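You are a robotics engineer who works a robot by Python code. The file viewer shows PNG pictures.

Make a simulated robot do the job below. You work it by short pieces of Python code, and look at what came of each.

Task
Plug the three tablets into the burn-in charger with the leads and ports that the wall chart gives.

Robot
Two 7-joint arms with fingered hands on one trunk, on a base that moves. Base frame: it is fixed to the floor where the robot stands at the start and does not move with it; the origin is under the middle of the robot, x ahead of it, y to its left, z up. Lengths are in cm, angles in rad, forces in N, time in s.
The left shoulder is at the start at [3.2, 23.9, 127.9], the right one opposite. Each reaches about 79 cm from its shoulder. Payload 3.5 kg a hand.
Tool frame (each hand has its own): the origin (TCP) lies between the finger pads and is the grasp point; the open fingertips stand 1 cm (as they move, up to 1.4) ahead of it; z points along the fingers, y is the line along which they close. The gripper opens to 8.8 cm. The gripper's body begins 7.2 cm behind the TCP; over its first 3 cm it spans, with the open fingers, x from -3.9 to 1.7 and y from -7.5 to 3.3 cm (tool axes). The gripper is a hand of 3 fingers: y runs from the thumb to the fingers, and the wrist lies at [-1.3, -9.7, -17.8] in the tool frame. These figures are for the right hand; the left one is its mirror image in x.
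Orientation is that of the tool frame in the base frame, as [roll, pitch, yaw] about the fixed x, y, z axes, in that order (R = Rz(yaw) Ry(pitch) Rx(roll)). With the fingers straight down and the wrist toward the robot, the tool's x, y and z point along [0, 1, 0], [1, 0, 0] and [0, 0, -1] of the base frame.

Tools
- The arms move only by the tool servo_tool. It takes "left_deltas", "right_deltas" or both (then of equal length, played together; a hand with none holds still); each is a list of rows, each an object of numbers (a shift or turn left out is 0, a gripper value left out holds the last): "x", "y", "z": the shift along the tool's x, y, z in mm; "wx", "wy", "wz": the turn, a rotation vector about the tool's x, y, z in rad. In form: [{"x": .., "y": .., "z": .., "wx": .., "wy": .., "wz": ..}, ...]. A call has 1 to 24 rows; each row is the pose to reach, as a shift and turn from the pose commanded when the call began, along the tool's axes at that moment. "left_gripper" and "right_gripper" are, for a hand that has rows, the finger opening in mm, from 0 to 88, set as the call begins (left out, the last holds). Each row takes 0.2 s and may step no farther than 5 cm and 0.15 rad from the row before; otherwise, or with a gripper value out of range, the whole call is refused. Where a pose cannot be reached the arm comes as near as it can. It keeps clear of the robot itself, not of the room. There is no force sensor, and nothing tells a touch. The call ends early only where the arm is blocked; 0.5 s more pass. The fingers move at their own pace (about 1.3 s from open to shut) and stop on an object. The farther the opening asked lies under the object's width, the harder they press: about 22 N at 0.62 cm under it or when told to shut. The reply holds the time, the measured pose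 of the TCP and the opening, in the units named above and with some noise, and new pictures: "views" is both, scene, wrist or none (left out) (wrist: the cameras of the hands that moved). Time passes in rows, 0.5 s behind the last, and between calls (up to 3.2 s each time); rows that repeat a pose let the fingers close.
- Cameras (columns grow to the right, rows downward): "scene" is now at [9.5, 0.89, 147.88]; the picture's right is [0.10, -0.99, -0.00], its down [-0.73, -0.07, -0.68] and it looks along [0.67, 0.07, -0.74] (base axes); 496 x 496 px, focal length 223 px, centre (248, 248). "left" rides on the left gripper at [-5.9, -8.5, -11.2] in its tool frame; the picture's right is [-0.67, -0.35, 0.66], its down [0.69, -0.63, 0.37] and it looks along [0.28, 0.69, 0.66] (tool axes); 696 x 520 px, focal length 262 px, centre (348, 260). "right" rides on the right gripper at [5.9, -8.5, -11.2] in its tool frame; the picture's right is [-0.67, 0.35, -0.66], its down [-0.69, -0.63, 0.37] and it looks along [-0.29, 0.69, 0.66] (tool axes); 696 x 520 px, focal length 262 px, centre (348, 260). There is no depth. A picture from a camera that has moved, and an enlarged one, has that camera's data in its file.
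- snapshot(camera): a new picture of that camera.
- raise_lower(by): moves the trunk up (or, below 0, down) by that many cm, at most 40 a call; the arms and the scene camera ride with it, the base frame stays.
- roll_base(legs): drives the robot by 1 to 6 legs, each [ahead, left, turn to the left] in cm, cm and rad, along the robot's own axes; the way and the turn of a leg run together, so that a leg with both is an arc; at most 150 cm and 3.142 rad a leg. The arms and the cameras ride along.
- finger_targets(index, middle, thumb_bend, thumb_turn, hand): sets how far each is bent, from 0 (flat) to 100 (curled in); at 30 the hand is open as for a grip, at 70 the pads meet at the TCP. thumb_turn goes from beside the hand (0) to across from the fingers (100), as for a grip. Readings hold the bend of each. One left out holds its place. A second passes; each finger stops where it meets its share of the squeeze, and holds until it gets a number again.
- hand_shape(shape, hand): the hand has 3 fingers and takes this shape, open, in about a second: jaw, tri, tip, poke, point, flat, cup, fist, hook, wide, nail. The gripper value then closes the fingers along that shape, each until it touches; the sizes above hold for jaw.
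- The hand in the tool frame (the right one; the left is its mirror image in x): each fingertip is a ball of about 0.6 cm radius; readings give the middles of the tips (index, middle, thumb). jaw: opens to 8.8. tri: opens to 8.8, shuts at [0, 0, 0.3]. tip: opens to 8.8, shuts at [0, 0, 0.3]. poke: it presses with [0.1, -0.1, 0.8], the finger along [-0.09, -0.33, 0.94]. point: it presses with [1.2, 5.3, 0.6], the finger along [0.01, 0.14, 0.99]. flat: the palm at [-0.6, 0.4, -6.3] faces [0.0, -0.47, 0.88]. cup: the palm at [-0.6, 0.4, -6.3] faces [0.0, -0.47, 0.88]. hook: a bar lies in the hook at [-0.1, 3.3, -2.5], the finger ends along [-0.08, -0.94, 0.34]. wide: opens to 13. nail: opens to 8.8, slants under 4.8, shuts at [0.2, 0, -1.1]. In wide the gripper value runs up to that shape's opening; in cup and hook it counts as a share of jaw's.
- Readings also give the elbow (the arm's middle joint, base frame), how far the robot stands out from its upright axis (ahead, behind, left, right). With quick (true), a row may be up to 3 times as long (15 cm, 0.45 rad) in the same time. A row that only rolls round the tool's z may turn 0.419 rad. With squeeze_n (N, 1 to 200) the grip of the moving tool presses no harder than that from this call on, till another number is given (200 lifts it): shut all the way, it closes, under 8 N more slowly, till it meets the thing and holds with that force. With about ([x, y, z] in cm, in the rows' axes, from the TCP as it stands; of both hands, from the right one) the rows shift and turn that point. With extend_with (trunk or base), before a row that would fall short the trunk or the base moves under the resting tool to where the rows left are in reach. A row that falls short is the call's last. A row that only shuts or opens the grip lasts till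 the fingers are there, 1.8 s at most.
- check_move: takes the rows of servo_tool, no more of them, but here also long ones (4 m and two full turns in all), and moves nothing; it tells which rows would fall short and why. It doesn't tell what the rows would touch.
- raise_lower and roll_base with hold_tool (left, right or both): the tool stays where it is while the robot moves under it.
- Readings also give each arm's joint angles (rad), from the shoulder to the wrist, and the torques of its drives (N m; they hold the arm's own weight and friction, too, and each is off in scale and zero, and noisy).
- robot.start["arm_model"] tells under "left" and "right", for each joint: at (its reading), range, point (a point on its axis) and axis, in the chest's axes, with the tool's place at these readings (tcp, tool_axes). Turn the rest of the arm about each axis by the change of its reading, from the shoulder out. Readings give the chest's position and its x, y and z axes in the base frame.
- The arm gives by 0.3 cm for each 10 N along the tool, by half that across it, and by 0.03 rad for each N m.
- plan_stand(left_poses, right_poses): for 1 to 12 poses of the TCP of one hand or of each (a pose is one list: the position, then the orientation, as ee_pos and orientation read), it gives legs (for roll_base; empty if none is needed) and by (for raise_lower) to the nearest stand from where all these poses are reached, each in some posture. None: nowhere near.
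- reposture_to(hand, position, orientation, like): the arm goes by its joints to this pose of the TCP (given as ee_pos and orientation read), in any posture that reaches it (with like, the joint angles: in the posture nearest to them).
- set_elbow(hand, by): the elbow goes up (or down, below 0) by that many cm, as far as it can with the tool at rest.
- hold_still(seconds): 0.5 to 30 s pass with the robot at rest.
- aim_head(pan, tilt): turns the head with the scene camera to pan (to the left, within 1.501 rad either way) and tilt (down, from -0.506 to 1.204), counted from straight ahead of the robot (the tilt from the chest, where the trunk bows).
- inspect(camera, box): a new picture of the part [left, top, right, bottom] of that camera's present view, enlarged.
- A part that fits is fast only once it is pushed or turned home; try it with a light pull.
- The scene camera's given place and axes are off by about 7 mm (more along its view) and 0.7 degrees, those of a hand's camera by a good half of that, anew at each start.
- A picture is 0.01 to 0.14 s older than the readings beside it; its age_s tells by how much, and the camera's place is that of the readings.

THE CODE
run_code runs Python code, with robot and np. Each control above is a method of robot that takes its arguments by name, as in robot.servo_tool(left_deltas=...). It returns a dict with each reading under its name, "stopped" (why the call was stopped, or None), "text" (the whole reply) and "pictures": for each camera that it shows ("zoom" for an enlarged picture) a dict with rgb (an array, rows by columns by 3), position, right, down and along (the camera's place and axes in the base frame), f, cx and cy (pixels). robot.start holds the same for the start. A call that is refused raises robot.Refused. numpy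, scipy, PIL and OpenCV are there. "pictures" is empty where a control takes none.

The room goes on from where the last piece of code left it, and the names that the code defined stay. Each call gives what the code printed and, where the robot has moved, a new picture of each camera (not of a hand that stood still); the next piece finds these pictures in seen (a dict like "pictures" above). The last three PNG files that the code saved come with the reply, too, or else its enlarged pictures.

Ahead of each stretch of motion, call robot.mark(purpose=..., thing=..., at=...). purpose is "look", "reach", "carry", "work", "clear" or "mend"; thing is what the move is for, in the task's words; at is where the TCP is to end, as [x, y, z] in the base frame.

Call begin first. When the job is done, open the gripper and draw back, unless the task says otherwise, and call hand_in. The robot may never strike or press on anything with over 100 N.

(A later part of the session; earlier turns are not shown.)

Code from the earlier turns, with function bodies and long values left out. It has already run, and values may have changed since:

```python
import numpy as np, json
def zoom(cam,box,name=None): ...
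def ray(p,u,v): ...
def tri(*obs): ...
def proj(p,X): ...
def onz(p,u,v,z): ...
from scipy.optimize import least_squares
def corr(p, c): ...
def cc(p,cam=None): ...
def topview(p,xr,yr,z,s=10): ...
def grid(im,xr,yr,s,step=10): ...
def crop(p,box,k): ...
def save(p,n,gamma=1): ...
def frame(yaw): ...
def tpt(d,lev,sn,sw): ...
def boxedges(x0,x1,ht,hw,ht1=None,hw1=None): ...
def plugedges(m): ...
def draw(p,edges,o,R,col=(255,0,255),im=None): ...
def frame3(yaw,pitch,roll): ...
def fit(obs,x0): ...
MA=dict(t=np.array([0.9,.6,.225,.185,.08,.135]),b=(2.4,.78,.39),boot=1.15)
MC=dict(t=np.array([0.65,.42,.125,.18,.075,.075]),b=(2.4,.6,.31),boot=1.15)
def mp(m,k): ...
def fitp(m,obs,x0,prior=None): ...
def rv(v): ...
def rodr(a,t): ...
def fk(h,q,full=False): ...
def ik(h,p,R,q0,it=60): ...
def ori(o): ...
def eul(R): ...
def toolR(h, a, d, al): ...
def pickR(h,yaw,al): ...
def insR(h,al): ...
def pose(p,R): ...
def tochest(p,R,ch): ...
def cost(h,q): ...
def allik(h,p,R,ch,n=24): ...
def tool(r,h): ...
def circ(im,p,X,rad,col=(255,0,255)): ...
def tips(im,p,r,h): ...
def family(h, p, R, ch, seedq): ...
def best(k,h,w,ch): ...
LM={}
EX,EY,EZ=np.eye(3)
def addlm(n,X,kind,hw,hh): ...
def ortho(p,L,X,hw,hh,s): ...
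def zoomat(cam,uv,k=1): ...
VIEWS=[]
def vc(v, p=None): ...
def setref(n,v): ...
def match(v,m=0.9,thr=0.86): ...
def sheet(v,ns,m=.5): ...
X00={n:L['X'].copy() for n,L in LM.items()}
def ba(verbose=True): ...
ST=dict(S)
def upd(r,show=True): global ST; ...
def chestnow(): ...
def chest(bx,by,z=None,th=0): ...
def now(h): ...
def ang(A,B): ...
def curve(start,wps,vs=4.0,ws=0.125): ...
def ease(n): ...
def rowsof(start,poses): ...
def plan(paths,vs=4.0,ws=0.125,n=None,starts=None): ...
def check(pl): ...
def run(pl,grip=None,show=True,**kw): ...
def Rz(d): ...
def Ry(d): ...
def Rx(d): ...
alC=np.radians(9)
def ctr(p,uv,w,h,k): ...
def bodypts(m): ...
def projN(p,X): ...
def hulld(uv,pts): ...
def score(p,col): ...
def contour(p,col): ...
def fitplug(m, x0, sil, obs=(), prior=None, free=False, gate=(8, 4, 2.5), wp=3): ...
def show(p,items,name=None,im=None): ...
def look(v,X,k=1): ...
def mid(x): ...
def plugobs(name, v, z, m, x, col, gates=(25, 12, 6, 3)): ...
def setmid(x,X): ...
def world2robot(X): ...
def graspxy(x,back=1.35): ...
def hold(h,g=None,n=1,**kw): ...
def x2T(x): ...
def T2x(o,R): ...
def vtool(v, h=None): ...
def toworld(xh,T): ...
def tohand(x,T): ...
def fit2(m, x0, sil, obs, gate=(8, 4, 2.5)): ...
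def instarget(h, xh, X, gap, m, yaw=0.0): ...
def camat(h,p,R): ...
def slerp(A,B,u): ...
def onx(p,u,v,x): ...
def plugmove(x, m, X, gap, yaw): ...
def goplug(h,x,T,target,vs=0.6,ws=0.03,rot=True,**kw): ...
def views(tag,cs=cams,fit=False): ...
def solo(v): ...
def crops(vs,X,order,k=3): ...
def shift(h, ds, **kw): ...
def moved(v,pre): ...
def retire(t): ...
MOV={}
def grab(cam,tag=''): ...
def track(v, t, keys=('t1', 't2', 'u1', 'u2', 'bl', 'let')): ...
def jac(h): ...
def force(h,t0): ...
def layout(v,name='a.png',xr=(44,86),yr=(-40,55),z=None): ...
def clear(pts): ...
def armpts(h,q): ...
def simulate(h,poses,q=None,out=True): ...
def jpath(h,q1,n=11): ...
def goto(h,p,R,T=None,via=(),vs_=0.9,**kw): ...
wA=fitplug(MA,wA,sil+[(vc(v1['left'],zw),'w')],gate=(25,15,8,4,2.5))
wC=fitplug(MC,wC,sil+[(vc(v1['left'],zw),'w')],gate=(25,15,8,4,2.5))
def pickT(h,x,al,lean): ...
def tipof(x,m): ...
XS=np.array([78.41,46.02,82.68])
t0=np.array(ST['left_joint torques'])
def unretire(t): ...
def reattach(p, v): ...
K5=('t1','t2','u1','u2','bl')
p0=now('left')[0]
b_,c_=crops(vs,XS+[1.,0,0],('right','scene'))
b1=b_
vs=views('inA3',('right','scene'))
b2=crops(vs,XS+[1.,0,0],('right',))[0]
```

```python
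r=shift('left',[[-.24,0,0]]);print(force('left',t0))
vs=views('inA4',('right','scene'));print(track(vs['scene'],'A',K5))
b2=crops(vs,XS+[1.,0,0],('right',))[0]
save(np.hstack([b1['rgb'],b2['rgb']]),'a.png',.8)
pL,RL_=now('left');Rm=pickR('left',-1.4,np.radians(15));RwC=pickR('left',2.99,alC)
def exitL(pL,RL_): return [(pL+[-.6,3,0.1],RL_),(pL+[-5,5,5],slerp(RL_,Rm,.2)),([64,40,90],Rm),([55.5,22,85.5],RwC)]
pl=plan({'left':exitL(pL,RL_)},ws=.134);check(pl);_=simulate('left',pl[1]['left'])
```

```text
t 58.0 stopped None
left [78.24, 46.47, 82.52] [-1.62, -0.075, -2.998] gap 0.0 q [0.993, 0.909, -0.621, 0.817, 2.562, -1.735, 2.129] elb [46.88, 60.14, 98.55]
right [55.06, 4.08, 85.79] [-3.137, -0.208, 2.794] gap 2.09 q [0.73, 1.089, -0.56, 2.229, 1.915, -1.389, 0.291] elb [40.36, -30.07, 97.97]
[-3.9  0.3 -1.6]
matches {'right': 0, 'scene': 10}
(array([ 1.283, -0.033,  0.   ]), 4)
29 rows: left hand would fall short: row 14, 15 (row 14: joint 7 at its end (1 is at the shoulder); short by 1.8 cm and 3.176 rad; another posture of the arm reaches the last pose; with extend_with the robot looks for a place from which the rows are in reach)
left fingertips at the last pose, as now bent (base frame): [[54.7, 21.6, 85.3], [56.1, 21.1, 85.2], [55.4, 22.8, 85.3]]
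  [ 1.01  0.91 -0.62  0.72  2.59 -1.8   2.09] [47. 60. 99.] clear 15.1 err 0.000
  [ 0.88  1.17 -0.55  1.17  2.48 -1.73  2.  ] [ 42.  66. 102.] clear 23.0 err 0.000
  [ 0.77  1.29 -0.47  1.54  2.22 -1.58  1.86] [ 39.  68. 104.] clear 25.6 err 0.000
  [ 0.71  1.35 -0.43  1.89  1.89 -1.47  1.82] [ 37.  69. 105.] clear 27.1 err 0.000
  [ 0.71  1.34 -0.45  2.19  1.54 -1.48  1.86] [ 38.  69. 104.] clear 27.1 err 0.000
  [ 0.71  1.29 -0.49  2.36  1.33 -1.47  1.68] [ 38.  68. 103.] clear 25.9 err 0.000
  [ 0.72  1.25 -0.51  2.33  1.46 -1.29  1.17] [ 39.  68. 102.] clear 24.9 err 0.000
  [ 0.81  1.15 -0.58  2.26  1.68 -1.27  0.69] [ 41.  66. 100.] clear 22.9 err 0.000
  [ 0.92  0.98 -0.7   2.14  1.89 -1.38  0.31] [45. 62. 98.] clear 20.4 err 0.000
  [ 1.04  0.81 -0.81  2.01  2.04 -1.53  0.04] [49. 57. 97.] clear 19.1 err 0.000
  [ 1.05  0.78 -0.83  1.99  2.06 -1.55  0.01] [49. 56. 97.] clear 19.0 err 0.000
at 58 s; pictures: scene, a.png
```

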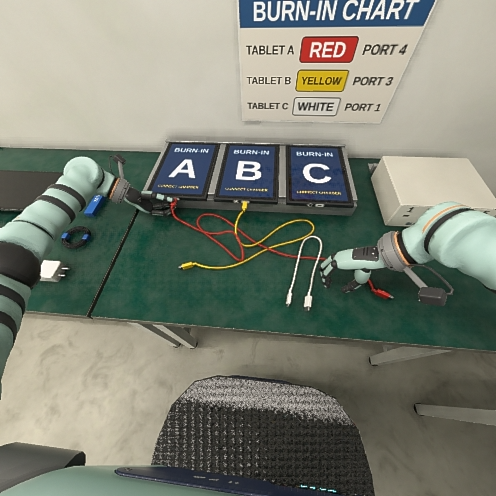

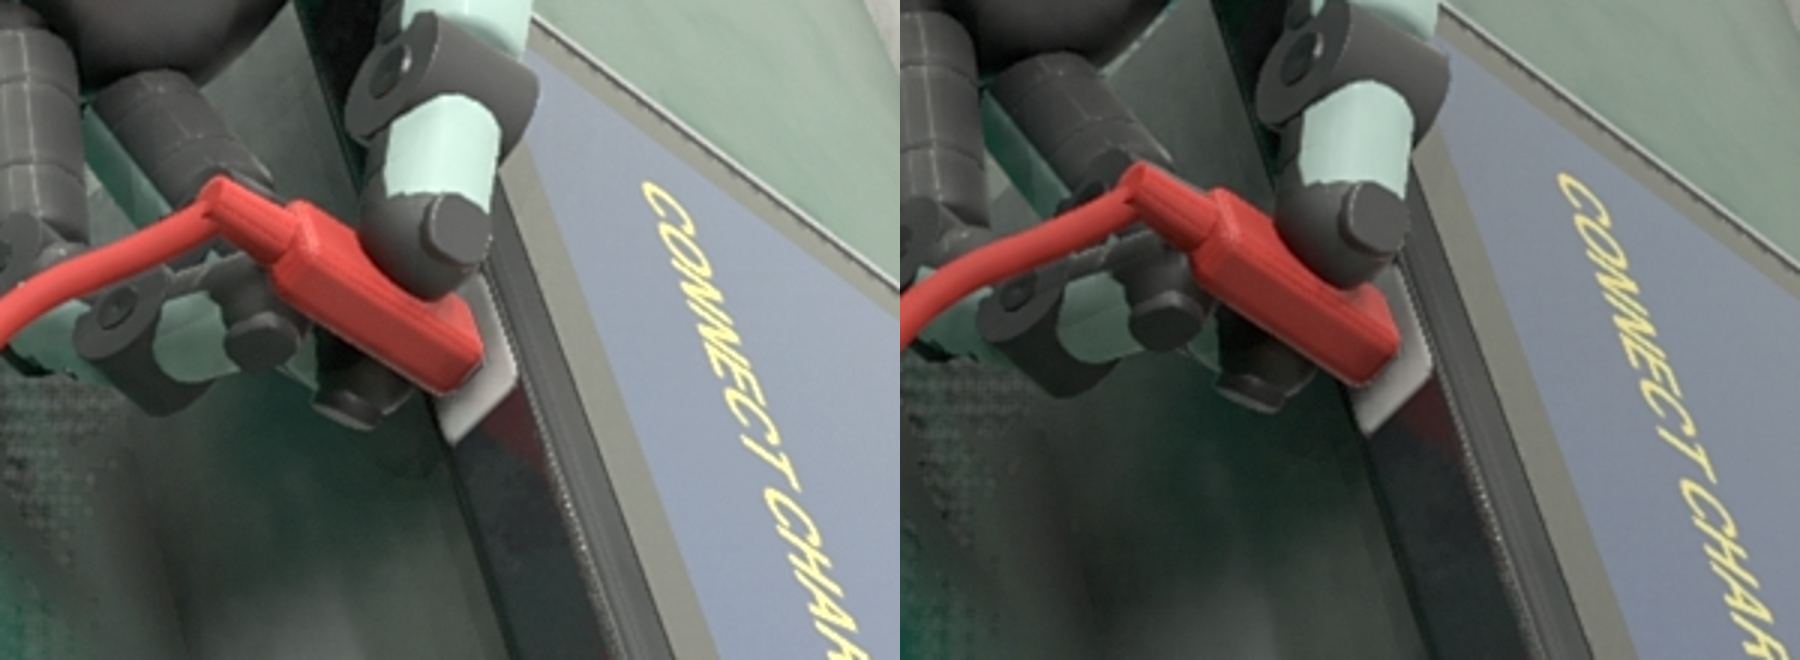

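```python
robot.mark(purpose='clear',thing='red lead, small plug in tablet A',at=[64,40,90])
r=hold('left',18)
pL,RL_=now('left');pl=plan({'left':exitL(pL,RL_)},ws=.134)
st,ps=pl;k=15
r=run((st,{'left':ps['left'][:k]}),show=False)
robot.mark(purpose='reach',thing='white lead, small plug',at=[55.5,22,85.5])
if not r['stopped']: r=run(({'left':ps['left'][k-1]},{'left':ps['left'][k:]}))
def revive(t):
    # a tablet at rest in its new place: new landmarks under new names
    for n in [n for n in MOV if n[0]==t]:
        L=dict(MOV[n]);L.pop('off',None);L['X']=L['X'].copy();m='n'+n;LM[m]=L;X00[m]=L['X'].copy()
revive('A');revive('B')
for n in ('nAport','nBport'): LM.pop(n)
vs=views('white');ba()
X=np.array([54,10.5,78.8]);a_,b_,c_=[vc(vs[c],look(vs[c],X)) for c in ('left','right','scene')]
save(np.hstack([show(p,[(MA,wA),(MC,wC)]) for p in (a_,b_)]),'a.png');layout(vs['scene'],'b.png')
```

```text
t 59.1 stopped None
left [78.2, 46.5, 82.4] [-1.62, -0.076, -3.001] gap 1.68 q [0.99, 0.911, -0.621, 0.82, 2.562, -1.735, 2.129] elb [46.68, 60.22, 98.69]
right [55.03, 4.11, 85.81] [-3.137, -0.208, 2.794] gap 2.09 q [0.73, 1.091, -0.56, 2.231, 1.915, -1.389, 0.291] elb [40.09, -30.24, 97.93]
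t 66.5 stopped None
left [55.46, 21.87, 85.53] [-3.141, 0.16, -0.149] gap 1.68 q [0.998, 0.723, -0.742, 1.991, 2.061, -1.663, 0.075] elb [48.58, 55.36, 95.16]
right [55.02, 4.04, 85.79] [-3.137, -0.208, 2.794] gap 2.09 q [0.73, 1.089, -0.56, 2.229, 1.915, -1.389, 0.291] elb [40.54, -30.39, 98.39]
matches {'scene': 19, 'left': 5, 'right': 5}
rms 0.66 views 69 stands {0: [0.0, 0.009, -0.0], 1: [0.002, -0.007, -0.0], 2: [-0.016, -0.008, 0.0]}
scene [-0.496 -0.68  -0.398 -0.002 -0.009  0.002] sd [0.03 0.03 0.03]
left [-0.286  0.078 -0.351 -0.001 -0.001 -0.006] sd [0.02 0.02 0.02]
right [ 0.434 -0.064  0.106  0.003  0.001 -0.009] sd [0.02 0.02 0.02]
Aport [78.48 45.93 82.63] [0.04 0.03 0.02]
Bport [78.79 25.55 82.64] [0.03 0.03 0.02]
Cport [80.2   4.99 82.64] [0.03 0.03 0.02]
p1 [ 78.26 -17.09  82.69] [0.04 0.03 0.02]
p2 [ 78.31 -21.48  82.68] [0.04 0.03 0.02]
p3 [ 78.38 -25.88  82.68] [0.04 0.03 0.02]
p4 [ 78.44 -30.28  82.67] [0.04 0.03 0.02]
at 67 s; pictures: scene, left, a.png, b.png
```

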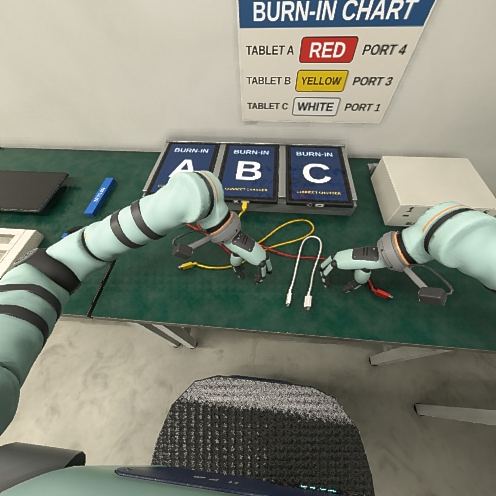

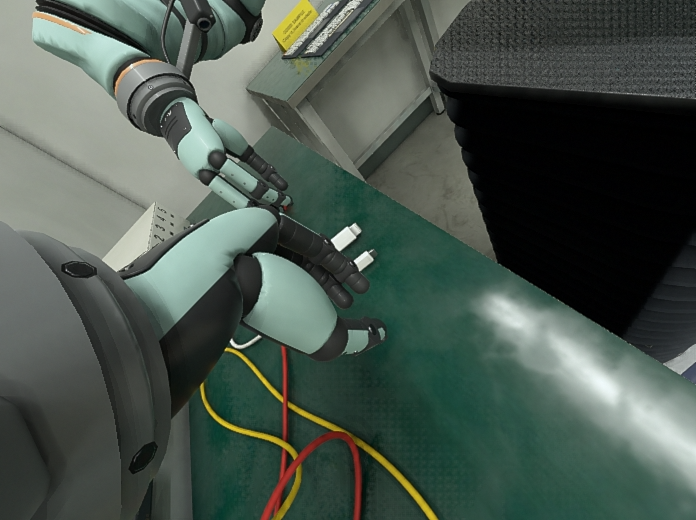

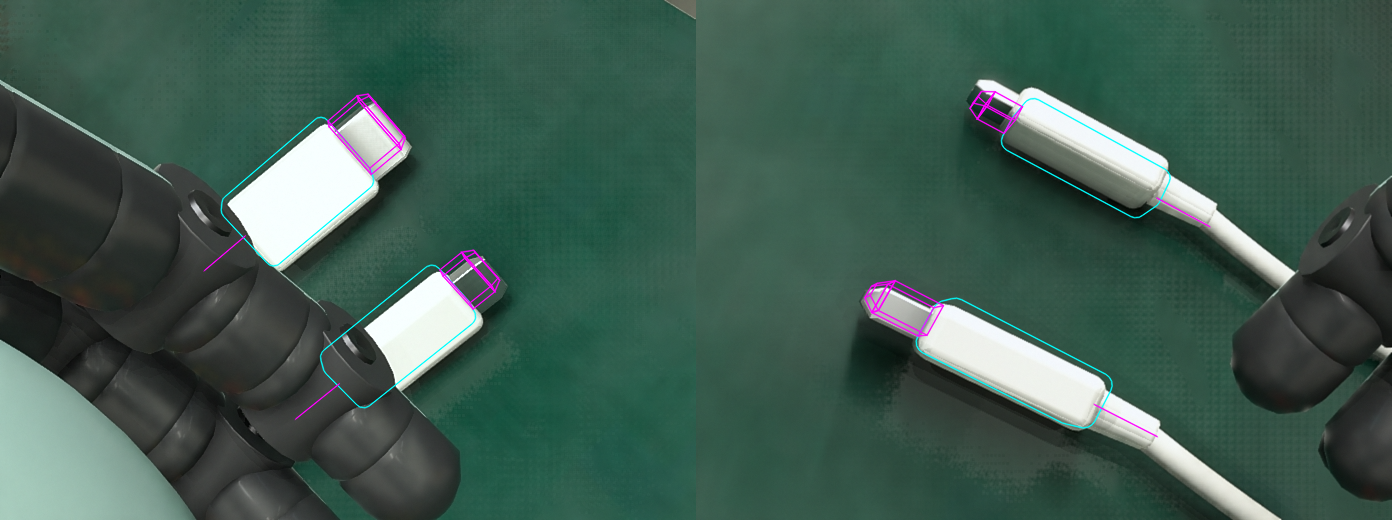

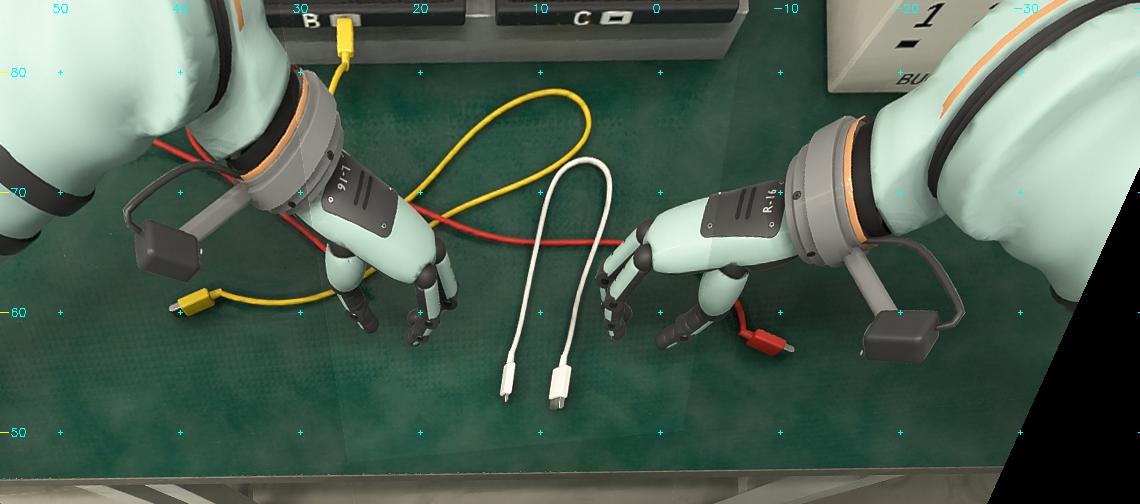

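```python
_score=score
def score(p,col):
    if col=='g':
        a=p['rgb'].astype('f4');return np.minimum((a[...,0]-.78*a[...,1])*4-10,a[...,0]-105)
    return _score(p,col)
aw=ctr(a_,(370,250),330,330,3);bw=ctr(b_,(320,260),350,400,2)
save(aw,'a.png');save(bw,'b.png')
for nm,m,x0 in (('wA',MA,wA+[0,.1,-.12,0,0,0]),('wC',MC,wC+[0,.1,0,0,0,0.1])):
    x,pp=fit2(m,x0,[(b_,'g'),(a_,'g'),(c_,'g')],[],gate=(20,12,6,3));print(nm,x,mid(x));globals()[nm]=x;globals()['pp'+nm]=pp
save(np.hstack([show(p,[(MA,wA),(MC,wC)]) for p in ppwA[:2]]),'c.png')
```

```text
n [375, 266, 160] rms [0.74, 1.05, 0.62] pts [] shift [ 0.032 -0.421 -0.225 -0.019 -0.012 -0.031]
wA [52.546  8.701 78.95   2.991  0.001 -0.556] [53.831  8.506 78.951]
n [263, 238, 87] rms [1.48, 0.79, 1.64] pts [] shift [-0.077 -0.555  0.112  0.017 -0.213  0.035]
wC [52.916 12.869 79.18   2.959 -0.022 -0.679] [54.194 12.633 79.151]
at 67 s; pictures: a.png, b.png, c.png
```

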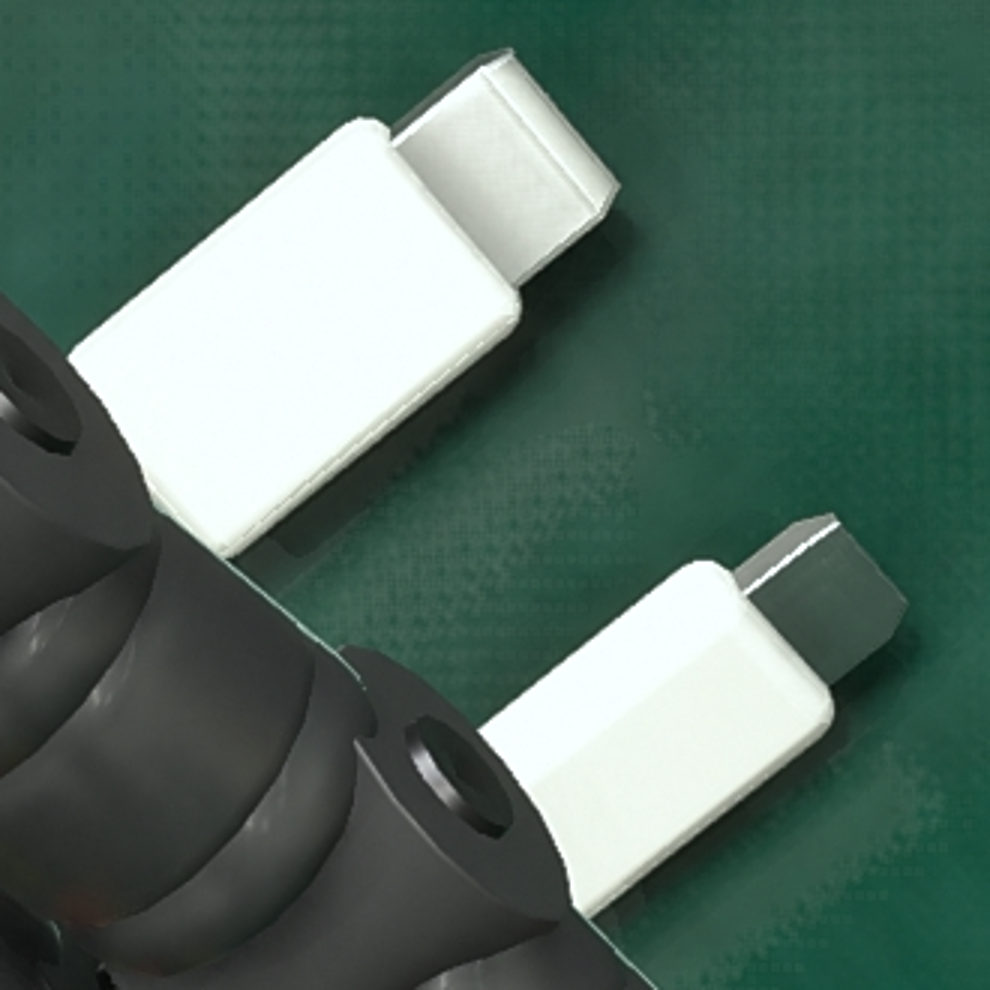

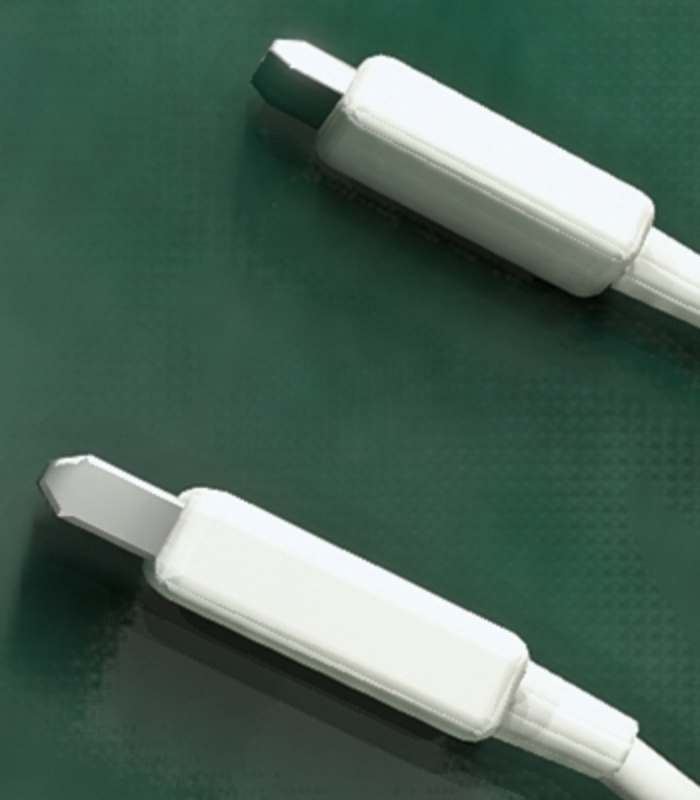

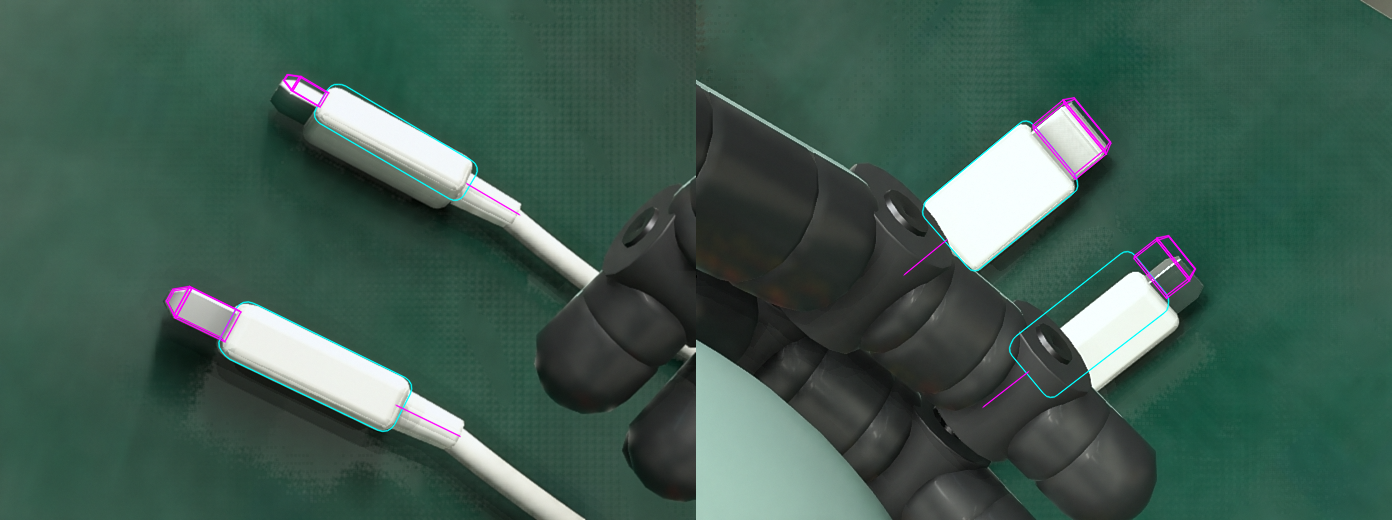

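```python
def rob(e,s): return np.sign(e)*s*np.sqrt(2*(np.sqrt(1+(e/s)**2)-1))
def fit2(m,x0,sil,obs,gate=(8,4,2.5),sg=.05):
    pics=[];[pics.append(p) for p in [s[0] for s in sil]+[o[0] for o in obs] if not any(p is q for q in pics)]
    C=[contour(p,c) for p,c in sil];k=len(pics);x=np.r_[x0,np.zeros(3*k)]
    def cam(x,p):
        i=[j for j,q in enumerate(pics) if q is p][0];return dict(p,position=p['position']+x[6+3*i:9+3*i])
    def dist(x,p,c): return hulld(projN(cam(x,p),x[:3]+bodypts(m)@frame3(*x[3:6]).T),c)*1570/p['f']
    def pe(x): return [(proj(cam(x,p),x[:3]+frame3(*x[3:6])@mp(m,kk))-[u,v])*1570/p['f'] for p,kk,u,v in obs]
    if obs: x=least_squares(lambda x:np.r_[np.concatenate(pe(x)),x[6:]/sg],x).x
    for g in gate:
        Cs=[c[np.abs(dist(x,p,c))<g] for (p,_),c in zip(sil,C)]
        f=lambda x:np.concatenate([rob(dist(x,p,c),g*.4)*.25 for (p,_),c in zip(sil,Cs) if len(c)]+[rob(e,2.) for e in pe(x)]+[x[6:]/sg])
        x=least_squares(f,x,x_scale=[.05]*3+[.02]*3+[.05]*(len(x)-6)).x
    print('n',[len(c) for c in Cs],'rms',[float(dist(x,p,c).std().round(2)) for (p,_),c in zip(sil,Cs) if len(c)],'pts',np.round(pe(x)).astype(int).tolist(),'shift',x[6:].round(2))
    return x[:6],[cam(x,p) for p in pics]
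oA=[(aw,(2,-1,1),512,53),(aw,(2,-1,-1),619,186),(aw,(1,-1,1),482,71),(aw,(1,-1,-1),603,214),(aw,(0,-1,1),393,143),(bw,(2,-1,1),54,462),(bw,(2,1,1),44,481),(bw,(1,-1,1),91,457),(bw,(1,1,1),59,515)]
oC=[(aw,(2,-1,1),838,523),(aw,(2,1,1),832,513),(aw,(1,1,1),792,524),(aw,(2,-1,-1),907,603),(aw,(1,-1,-1),895,632),(bw,(2,-1,1),275,40),(bw,(2,1,1),270,49),(bw,(1,-1,1),304,41),(bw,(1,1,1),290,68),(bw,(2,1,-1),251,81),(bw,(1,1,-1),266,102)]
wA,pp=fit2(MA,wA,[(bw,'g'),(aw,'g'),(c_,'g')],oA);print(wA,mid(wA));im1=[show(p,[(MA,wA)]) for p in pp]
wC,pp=fit2(MC,wC,[(bw,'g'),(aw,'g'),(c_,'g')],oC);print(wC,mid(wC));im2=[show(p,[(MC,wC)],im=i) for p,i in zip(pp,im1)]
save(np.hstack([im2[0],im2[1][:800]]),'a.png')
```

```text
n [239, 160, 158] rms [0.36, 0.87, 0.37] pts [[0, 0], [0, -1], [0, -1], [1, 1], [-1, 0], [1, -1], [-1, 2], [0, -1], [0, 0]] shift [ 0.03 -0.    0.   -0.01 -0.03  0.02 -0.03  0.03 -0.02]
[52.57   8.731 78.88   2.989  0.005 -0.538] [53.855  8.533 78.887]
n [118, 142, 152] rms [0.54, 0.71, 0.57] pts [[0, 0], [0, 0], [1, -1], [0, 0], [-1, 2], [0, 0], [0, 1], [0, 0], [0, -1], [0, 0], [0, 0]] shift [ 0.04 -0.   -0.01 -0.02 -0.03  0.02 -0.03  0.03 -0.01]
[52.964 13.003 78.675  2.998  0.001 -0.273] [54.25  12.817 78.677]
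at 67 s; pictures: a.png
```

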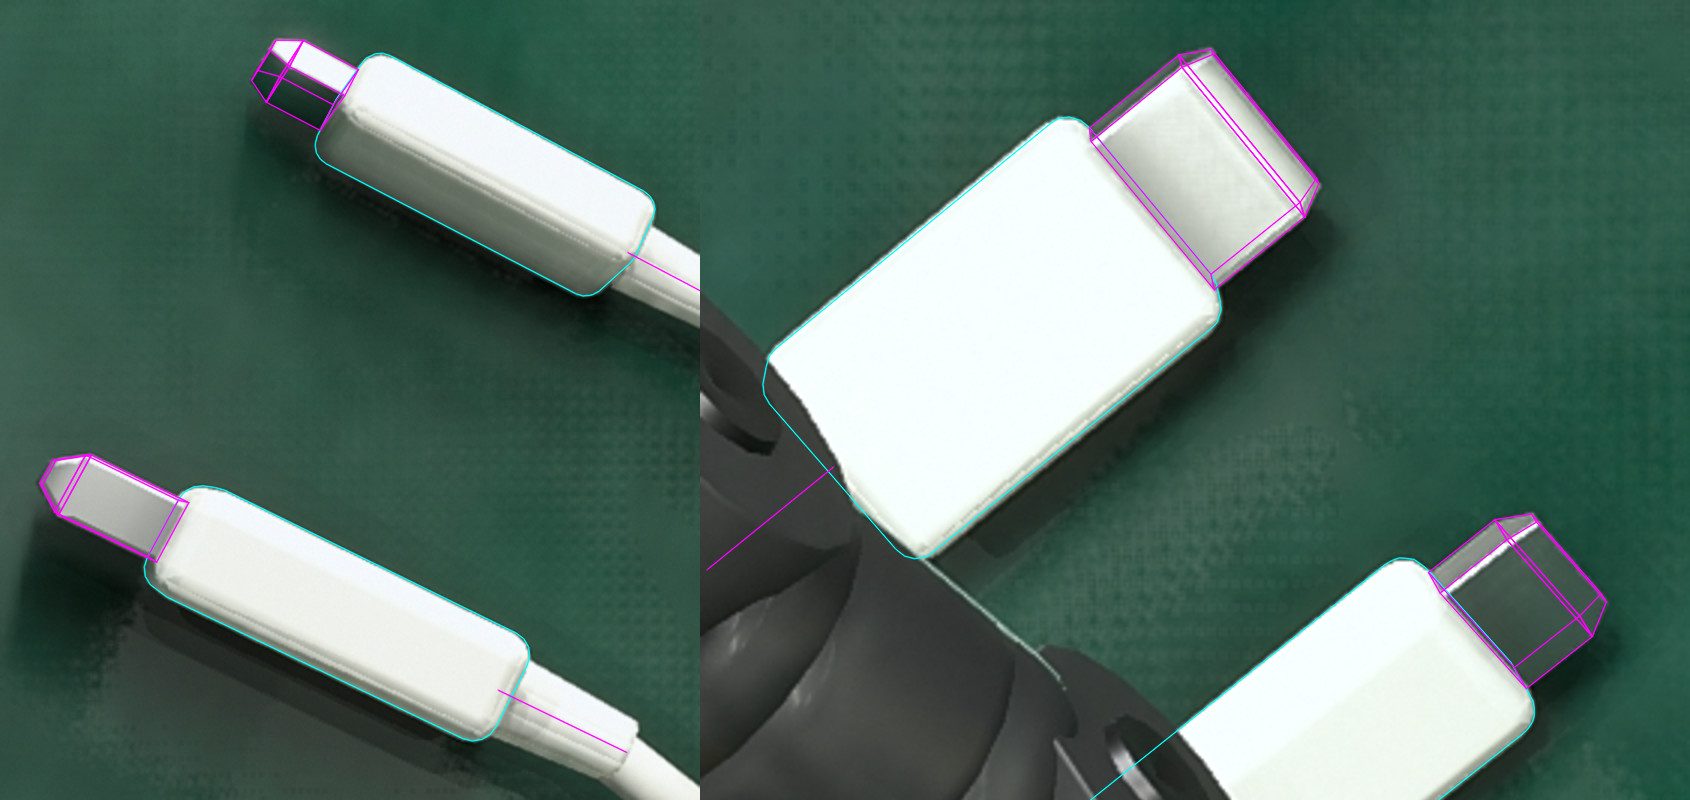

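```python
o,R_=vtool(vs['left']);zs=vc(vs['scene'],look(vs['scene'],o+R_@[0,1.5,-2]));zl=vc(vs['left'],look(vs['left'],o+R_@[-1,2.5,-1.5]))
save(np.hstack([zl['rgb'][:496],zs['rgb']]),'a.png',.55)
```

```text
at 67 s; pictures: a.png
```

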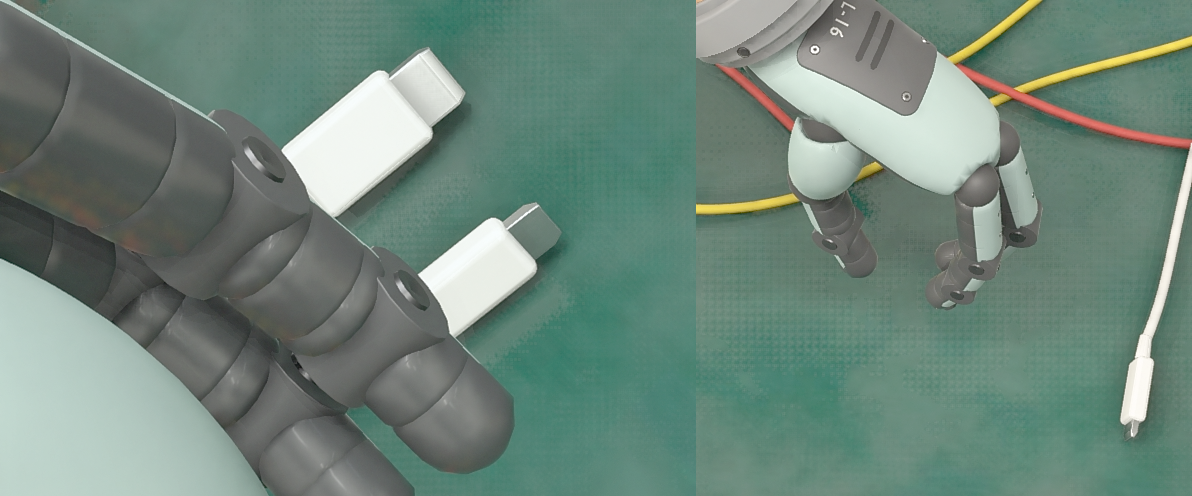

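```python
for nm,u1,u2 in (('DIP',(411,291),(260,296)),('PIP',(264,160),(282,269))):
    X,e=tri((zl,*u1),(zs,*u2));t=R_.T@(X-o);print(nm,t,e,[round(-t[0]*np.cos(a)+t[2]*np.sin(a)+.6*np.sin(a+.1),2) for a in np.radians([9,12,15,20])])
print(ST['left_fingertips'])
```

```text
DIP [-1.202  2.153 -0.911] [0.01, 0.01] [np.float64(1.2), np.float64(1.17), np.float64(1.14), np.float64(1.08)]
PIP [-1.336  2.815 -2.926] [0.05, 0.05] [np.float64(1.01), np.float64(0.88), np.float64(0.75), np.float64(0.51)]
[[-0.54, 1.54, 0.37], [0.99, 1.52, 0.5], [-0.01, -1.6, 0.27]]
at 67 s; pictures: none, as the robot has not moved
```

```python
alA=np.radians(12);lean=np.radians(-21)
RwA=pickT('right',wA,alA,lean);aA=np.array([np.cos(wA[3]),np.sin(wA[3]),0]);dA=-rv(aA*lean)@EZ
gA=mid(wA)-aA*.12-dA*.72;print(gA,dA)
robot.mark(purpose='reach',thing='white lead, big plug',at=list(map(float,gA)))
pl=plan({'right':[(gA-dA*4,RwA),(gA-dA*2.2,RwA)]},vs=2,ws=.1,starts={'right':vtool(vs['right'])});check(pl);print(min(r_[2] for r_ in simulate('right',pl[1]['right'],out=False)))
r=run(pl,grip={'right':17})
def relplug(h,m,x,col,vs,others=(),nm=None):
    # pose of a resting plug in the hand, from that hand's own camera
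    v=vs[h];z=look(v,mid(x));nm=nm or 'tmp%d'%len(VIEWS)
    print(plugobs(nm,v,z,m,x,col));solo(v);T=vtool(v);xr=tohand(x,T)
    print('plug front in hand',xr[:3],'mid',T[1].T@(mid(x)-T[0]))
    ims=[tips(show(vc(v,z),[(m,x)]),vc(v,z),ST,h)]
    for c in others:
        p=vc(vs[c],look(vs[c],mid(x)+[0,0,.7]));im=tips(show(p,[(m,x)]),p,ST,h);ims.append(np.pad(im,((0,520-im.shape[0]),(0,0),(0,0))))
    save(np.hstack(ims),'a.png',.8);return T
vs=views('hovwA');T=relplug('right',MA,wA,'g',vs,('scene',),'wA1');print(T[0],gA-dA*2.2)
```

```text
[53.934  8.26  79.559] [ 0.054  0.354 -0.934]
7 rows: every row is in reach
right fingertips at the last pose, as now bent (base frame): [[53.4, 9.2, 82.2], [54.8, 9.1, 81.9], [53.5, 6.0, 81.0]]
12.570489291251171
t 68.6 stopped None
left [55.45, 21.88, 85.54] [-3.141, 0.16, -0.149] gap 1.68 q [0.998, 0.723, -0.742, 1.991, 2.061, -1.663, 0.073] elb [48.58, 55.36, 95.16]
right [53.83, 7.51, 81.76] [2.767, -0.2, 3.063] gap 1.63 q [0.457, 0.88, -0.454, 2.094, 2.03, -1.244, -0.337] elb [35.35, -27.72, 90.5]
matches {'scene': 27, 'left': 5, 'right': 0}
(array([ 6.2, -6.3]), 143, np.float64(0.93))
plug front in hand [ 0.748 -0.017  3.24 ] mid [-0.521 -0.01   2.959]
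[53.808  7.462 81.693] [53.814  7.481 81.613]
at 69 s; pictures: scene, right, a.png
```

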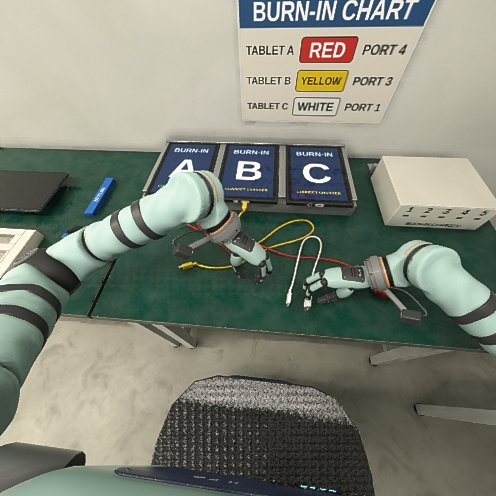

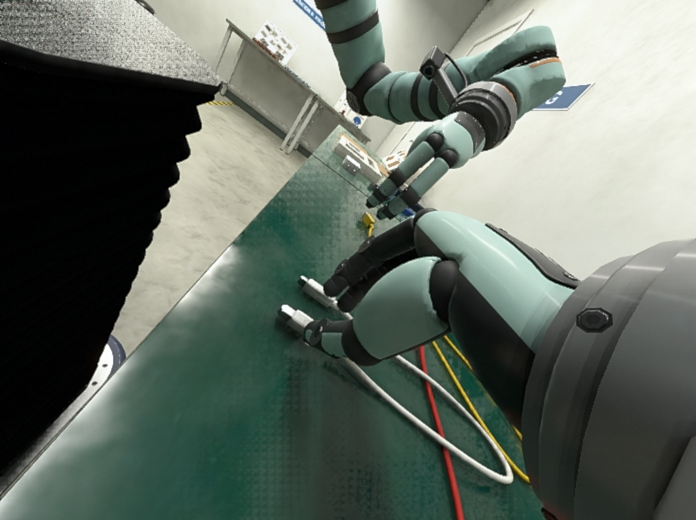

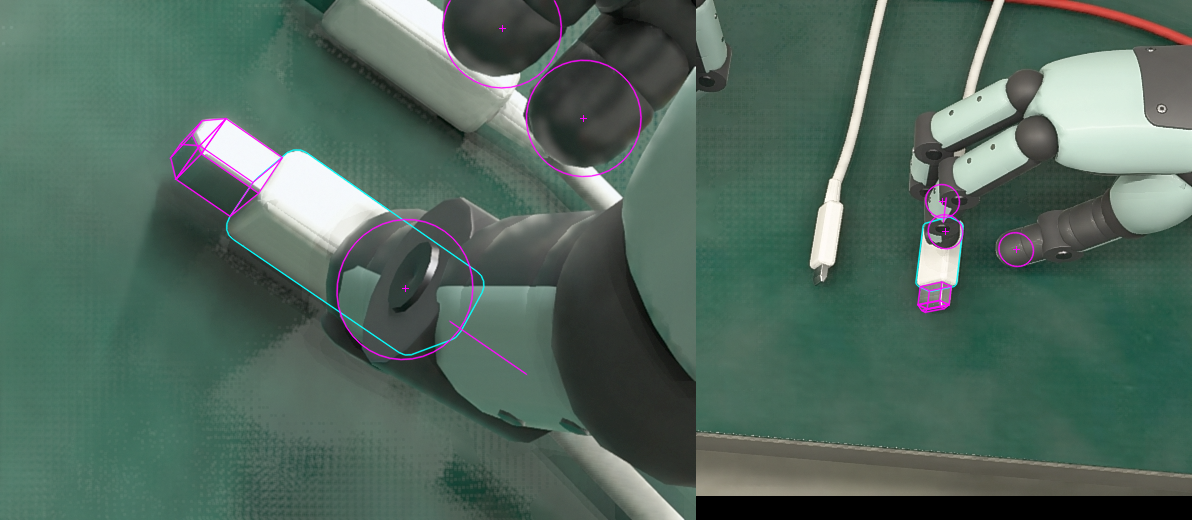

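```python
r=goto('right',gA,RwA,T,vs_=.8);print(ST['right_fingertips'],ST['right_joint torques'])
vs=views('downwA');T=relplug('right',MA,wA,'g',vs,('scene',),'wA1');print(T[0],gA)
```

```text
t 69.9 stopped None
left [55.46, 21.88, 85.54] [-3.141, 0.16, -0.149] gap 1.68 q [0.998, 0.723, -0.742, 1.991, 2.061, -1.663, 0.073] elb [48.58, 55.36, 95.16]
right [53.87, 8.38, 79.64] [2.763, -0.19, 3.065] gap 1.63 q [0.443, 0.831, -0.485, 2.058, 1.976, -1.23, -0.379] elb [35.13, -26.63, 88.89]
[[0.46, 1.4, 0.31], [-0.92, 1.42, 0.46], [0.06, -1.54, 0.26]] [7.89, 5.34, 2.79, 2.65, 0.32, 0.58, 0.11]
matches {'scene': 27, 'left': 5, 'right': 0}
(array([-11.4, -17.2]), 298, np.float64(1.05))
plug front in hand [ 1.334 -0.066  1.038] mid [ 0.062 -0.064  0.769]
[54.036  8.294 79.601] [53.934  8.26  79.559]
at 70 s; pictures: scene, right, a.png
```

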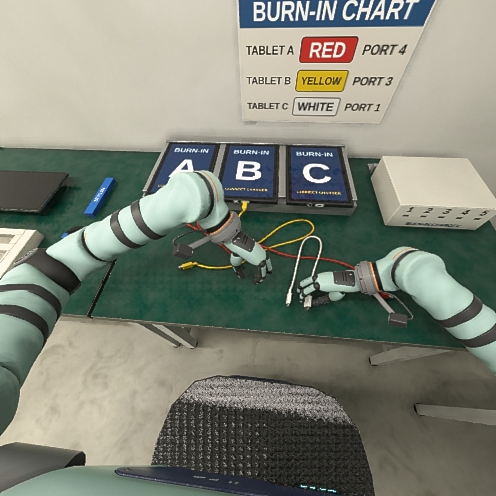

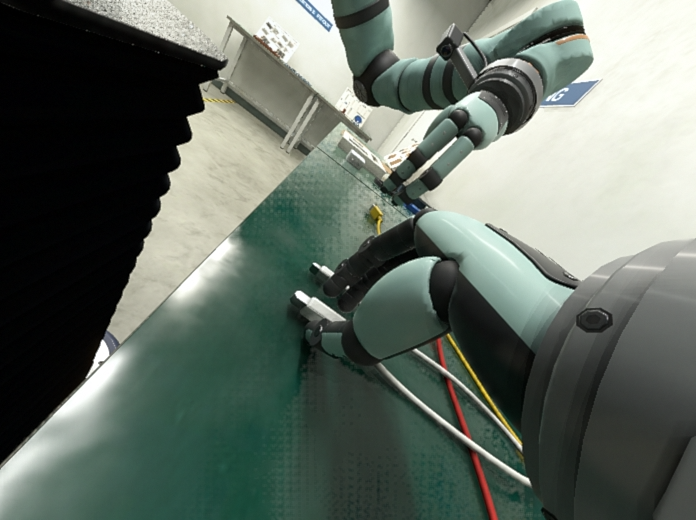

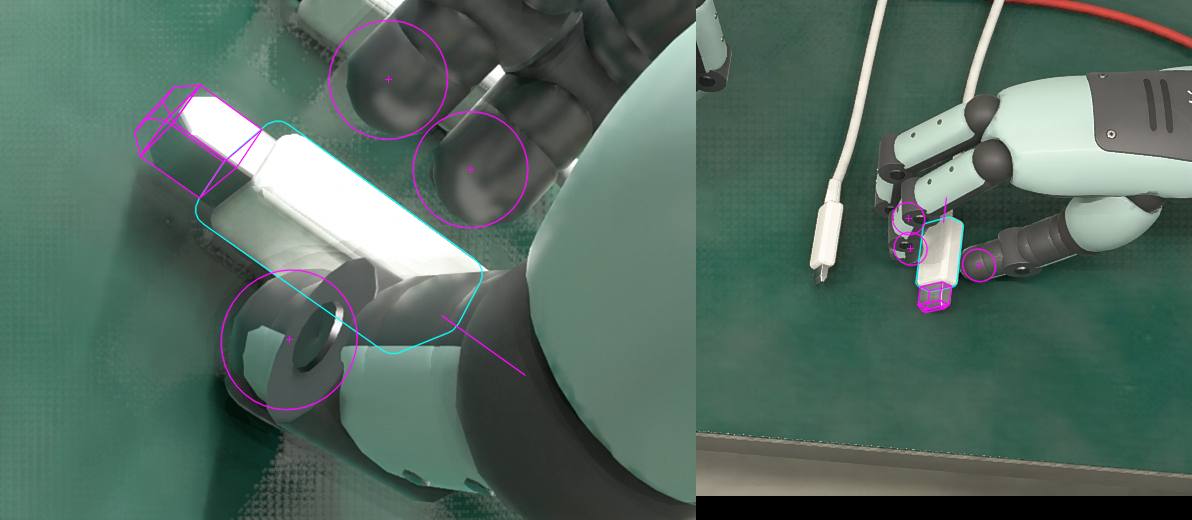

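```python
del vs['right']['obs']['wA1']
r=shift('right',[[.08,-.08,-.06]],right_gripper=0)
if ST['right_finger_gap']>0.75: r=hold('right')
print(ST['right_fingertips'])
vs=views('shutwA')
a_,b_,c_=crops(vs,wA[:3],('right','left','scene'))
for p,n in zip((a_,b_,c_),'abc'): save(p,n+'.png')
```

```text
t 70.5 stopped None
left [55.45, 21.88, 85.54] [-3.141, 0.16, -0.149] gap 1.68 q [0.998, 0.723, -0.742, 1.991, 2.061, -1.663, 0.073] elb [48.58, 55.36, 95.16]
right [53.97, 8.19, 79.69] [2.763, -0.19, 3.065] gap 0.08 q [0.443, 0.833, -0.483, 2.053, 1.981, -1.23, -0.384] elb [34.85, -26.47, 89.01]
[[0.48, 0.92, 0.35], [-0.95, 0.84, 0.57], [0.04, -0.98, 0.33]]
matches {'scene': 27, 'left': 5, 'right': 0}
at 70 s; pictures: scene, right, a.png, b.png, c.png
```

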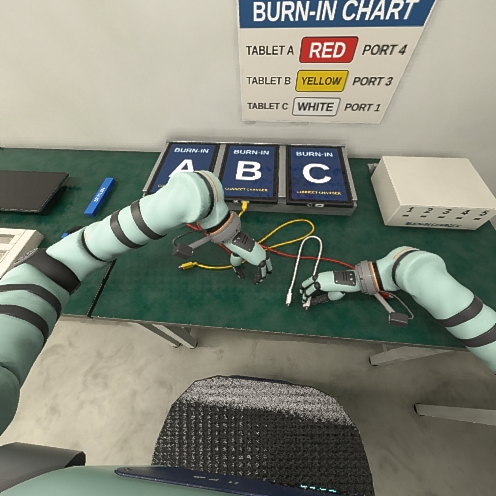

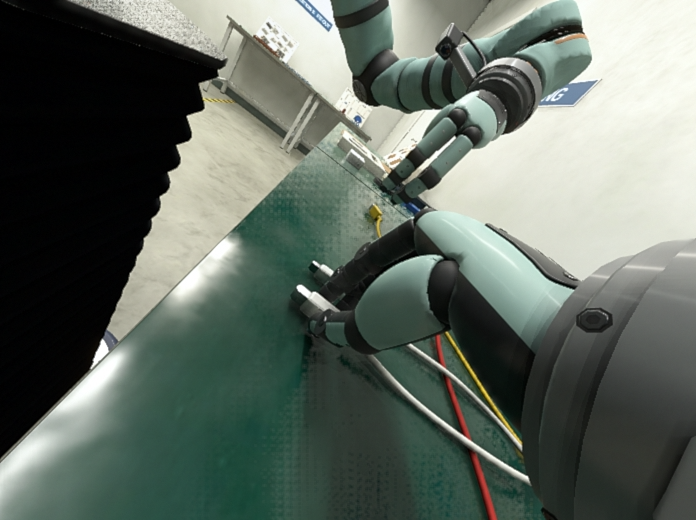

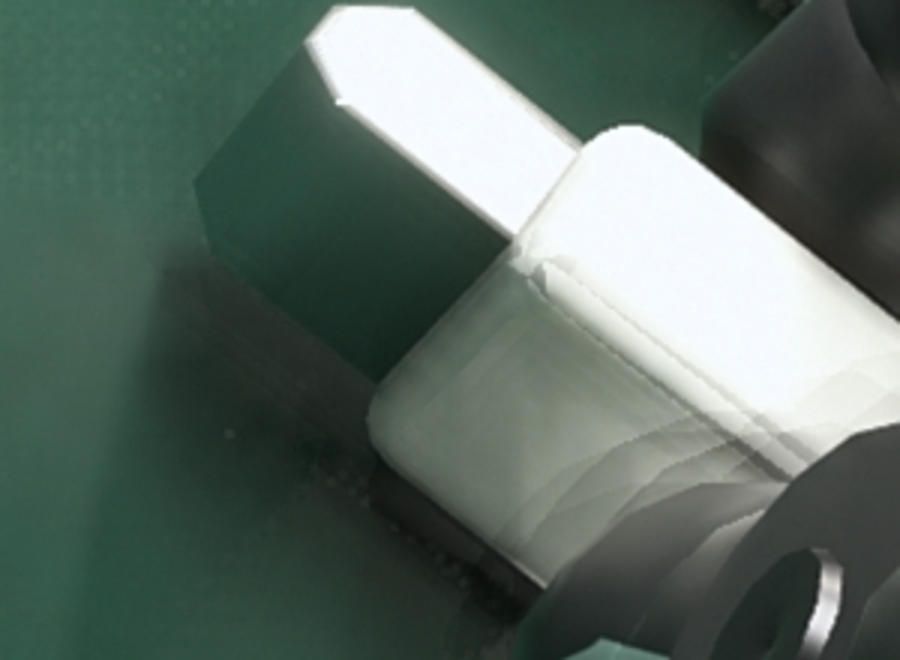

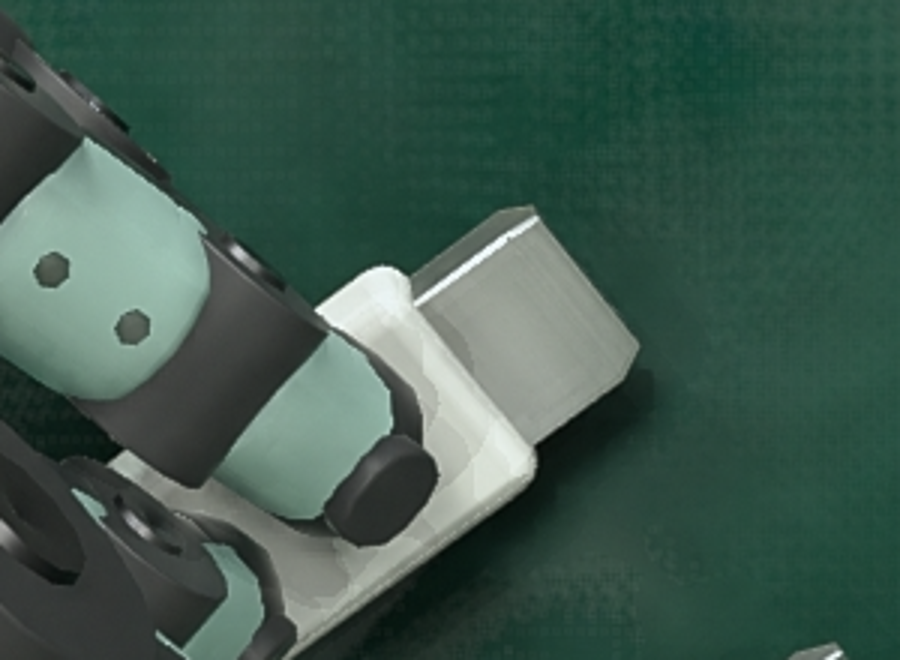

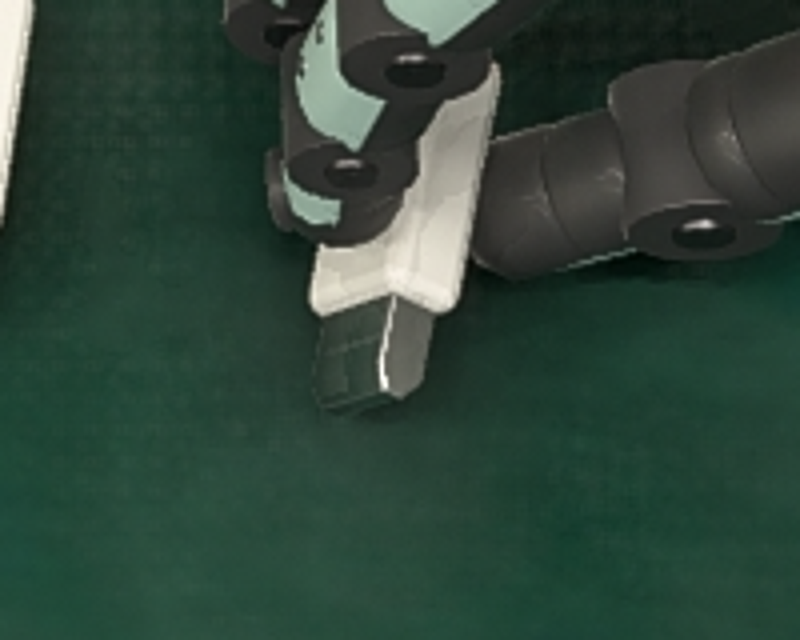

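```python
ob=[(a_,(2,1,1),306,42),(a_,(2,-1,1),333,7),(a_,(1,-1,1),414,8),(a_,(1,1,1),340,102),(a_,(2,1,-1),194,184),(a_,(1,1,-1),210,250),(b_,(2,-1,1),540,217),(b_,(2,1,1),533,205),(b_,(1,1,1),499,211),(b_,(1,-1,1),509,238),(b_,(2,-1,-1),640,346),(b_,(1,-1,-1),624,381)]
x,pp=fit2(MA,wA,[(a_,'g'),(b_,'g'),(c_,'g')],ob,gate=(6,3));print(x)
def inhand(x,pcam,v):
    # in the hand, free of the view's pose noise: through the hand's own camera
    T=vtool(v);sh=pcam['position']-vc(v)['position'];return tohand(x,(T[0]+sh,T[1]))
xhR=inhand(x,pp[0],vs['right']);print(xhR,'\n',instarget('right',xhR,LM['p1']['X'],0,MA)[1])
pR,RR_=now('right');RwC=pickT('left',wC,alC,np.radians(-6));aC=np.array([np.cos(wC[3]),np.sin(wC[3]),0]);dC=-rv(aC*np.radians(-6))@EZ
gC=mid(wC)-aC*.06-dC*.55;print(gC)
pl=plan({'right':[(pR+[0.3,-1.5,2],RR_),(pR+[2.5,-9,3.5],RR_)],'left':[(gC+[0.3,4,5],RwC),(gC-dC*2.6,RwC)]},vs=1.8);check(pl)
for h in pl[1]: print(h,min(r_[2] for r_ in simulate(h,pl[1][h],out=False)))
print([(np.round(a[0][1]-b[0][1],1)) for a,b in zip(pl[1]['left'],pl[1]['right'])])
```

```text
n [70, 112, 114] rms [0.66, 1.0, 1.33] pts [[0, 1], [1, 0], [0, -1], [-1, -1], [1, -1], [0, 1], [-1, 0], [1, 1], [1, -1], [0, -1], [-1, -1], [0, -1]] shift [ 0.03 -0.02 -0.03 -0.01 -0.02  0.04 -0.02  0.04 -0.01]
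[52.618  9.007 78.908  2.914  0.001 -0.366]
[ 1.273  0.3    1.212  0.072 -0.232  3.131] 
 [[ 0.971  0.07   0.23 ]
 [-0.23  -0.006  0.973]
 [ 0.069 -0.998  0.01 ]]
[54.301 12.751 79.224]
7 rows: every row is in reach
left fingertips at the last pose, as now bent (base frame): [[53.5, 11.1, 81.5], [55.0, 10.9, 81.3], [54.5, 14.1, 81.9]]
right fingertips at the last pose, as now bent (base frame): [[56.1, 0.3, 83.2], [57.4, 0.1, 82.8], [56.3, -1.5, 82.5]]
right 11.93323307580751
left 15.621035649000405
[np.float64(13.2), np.float64(12.8), np.float64(12.8), np.float64(12.8), np.float64(13.0), np.float64(13.2), np.float64(13.3)]
at 70 s; pictures: scene
```

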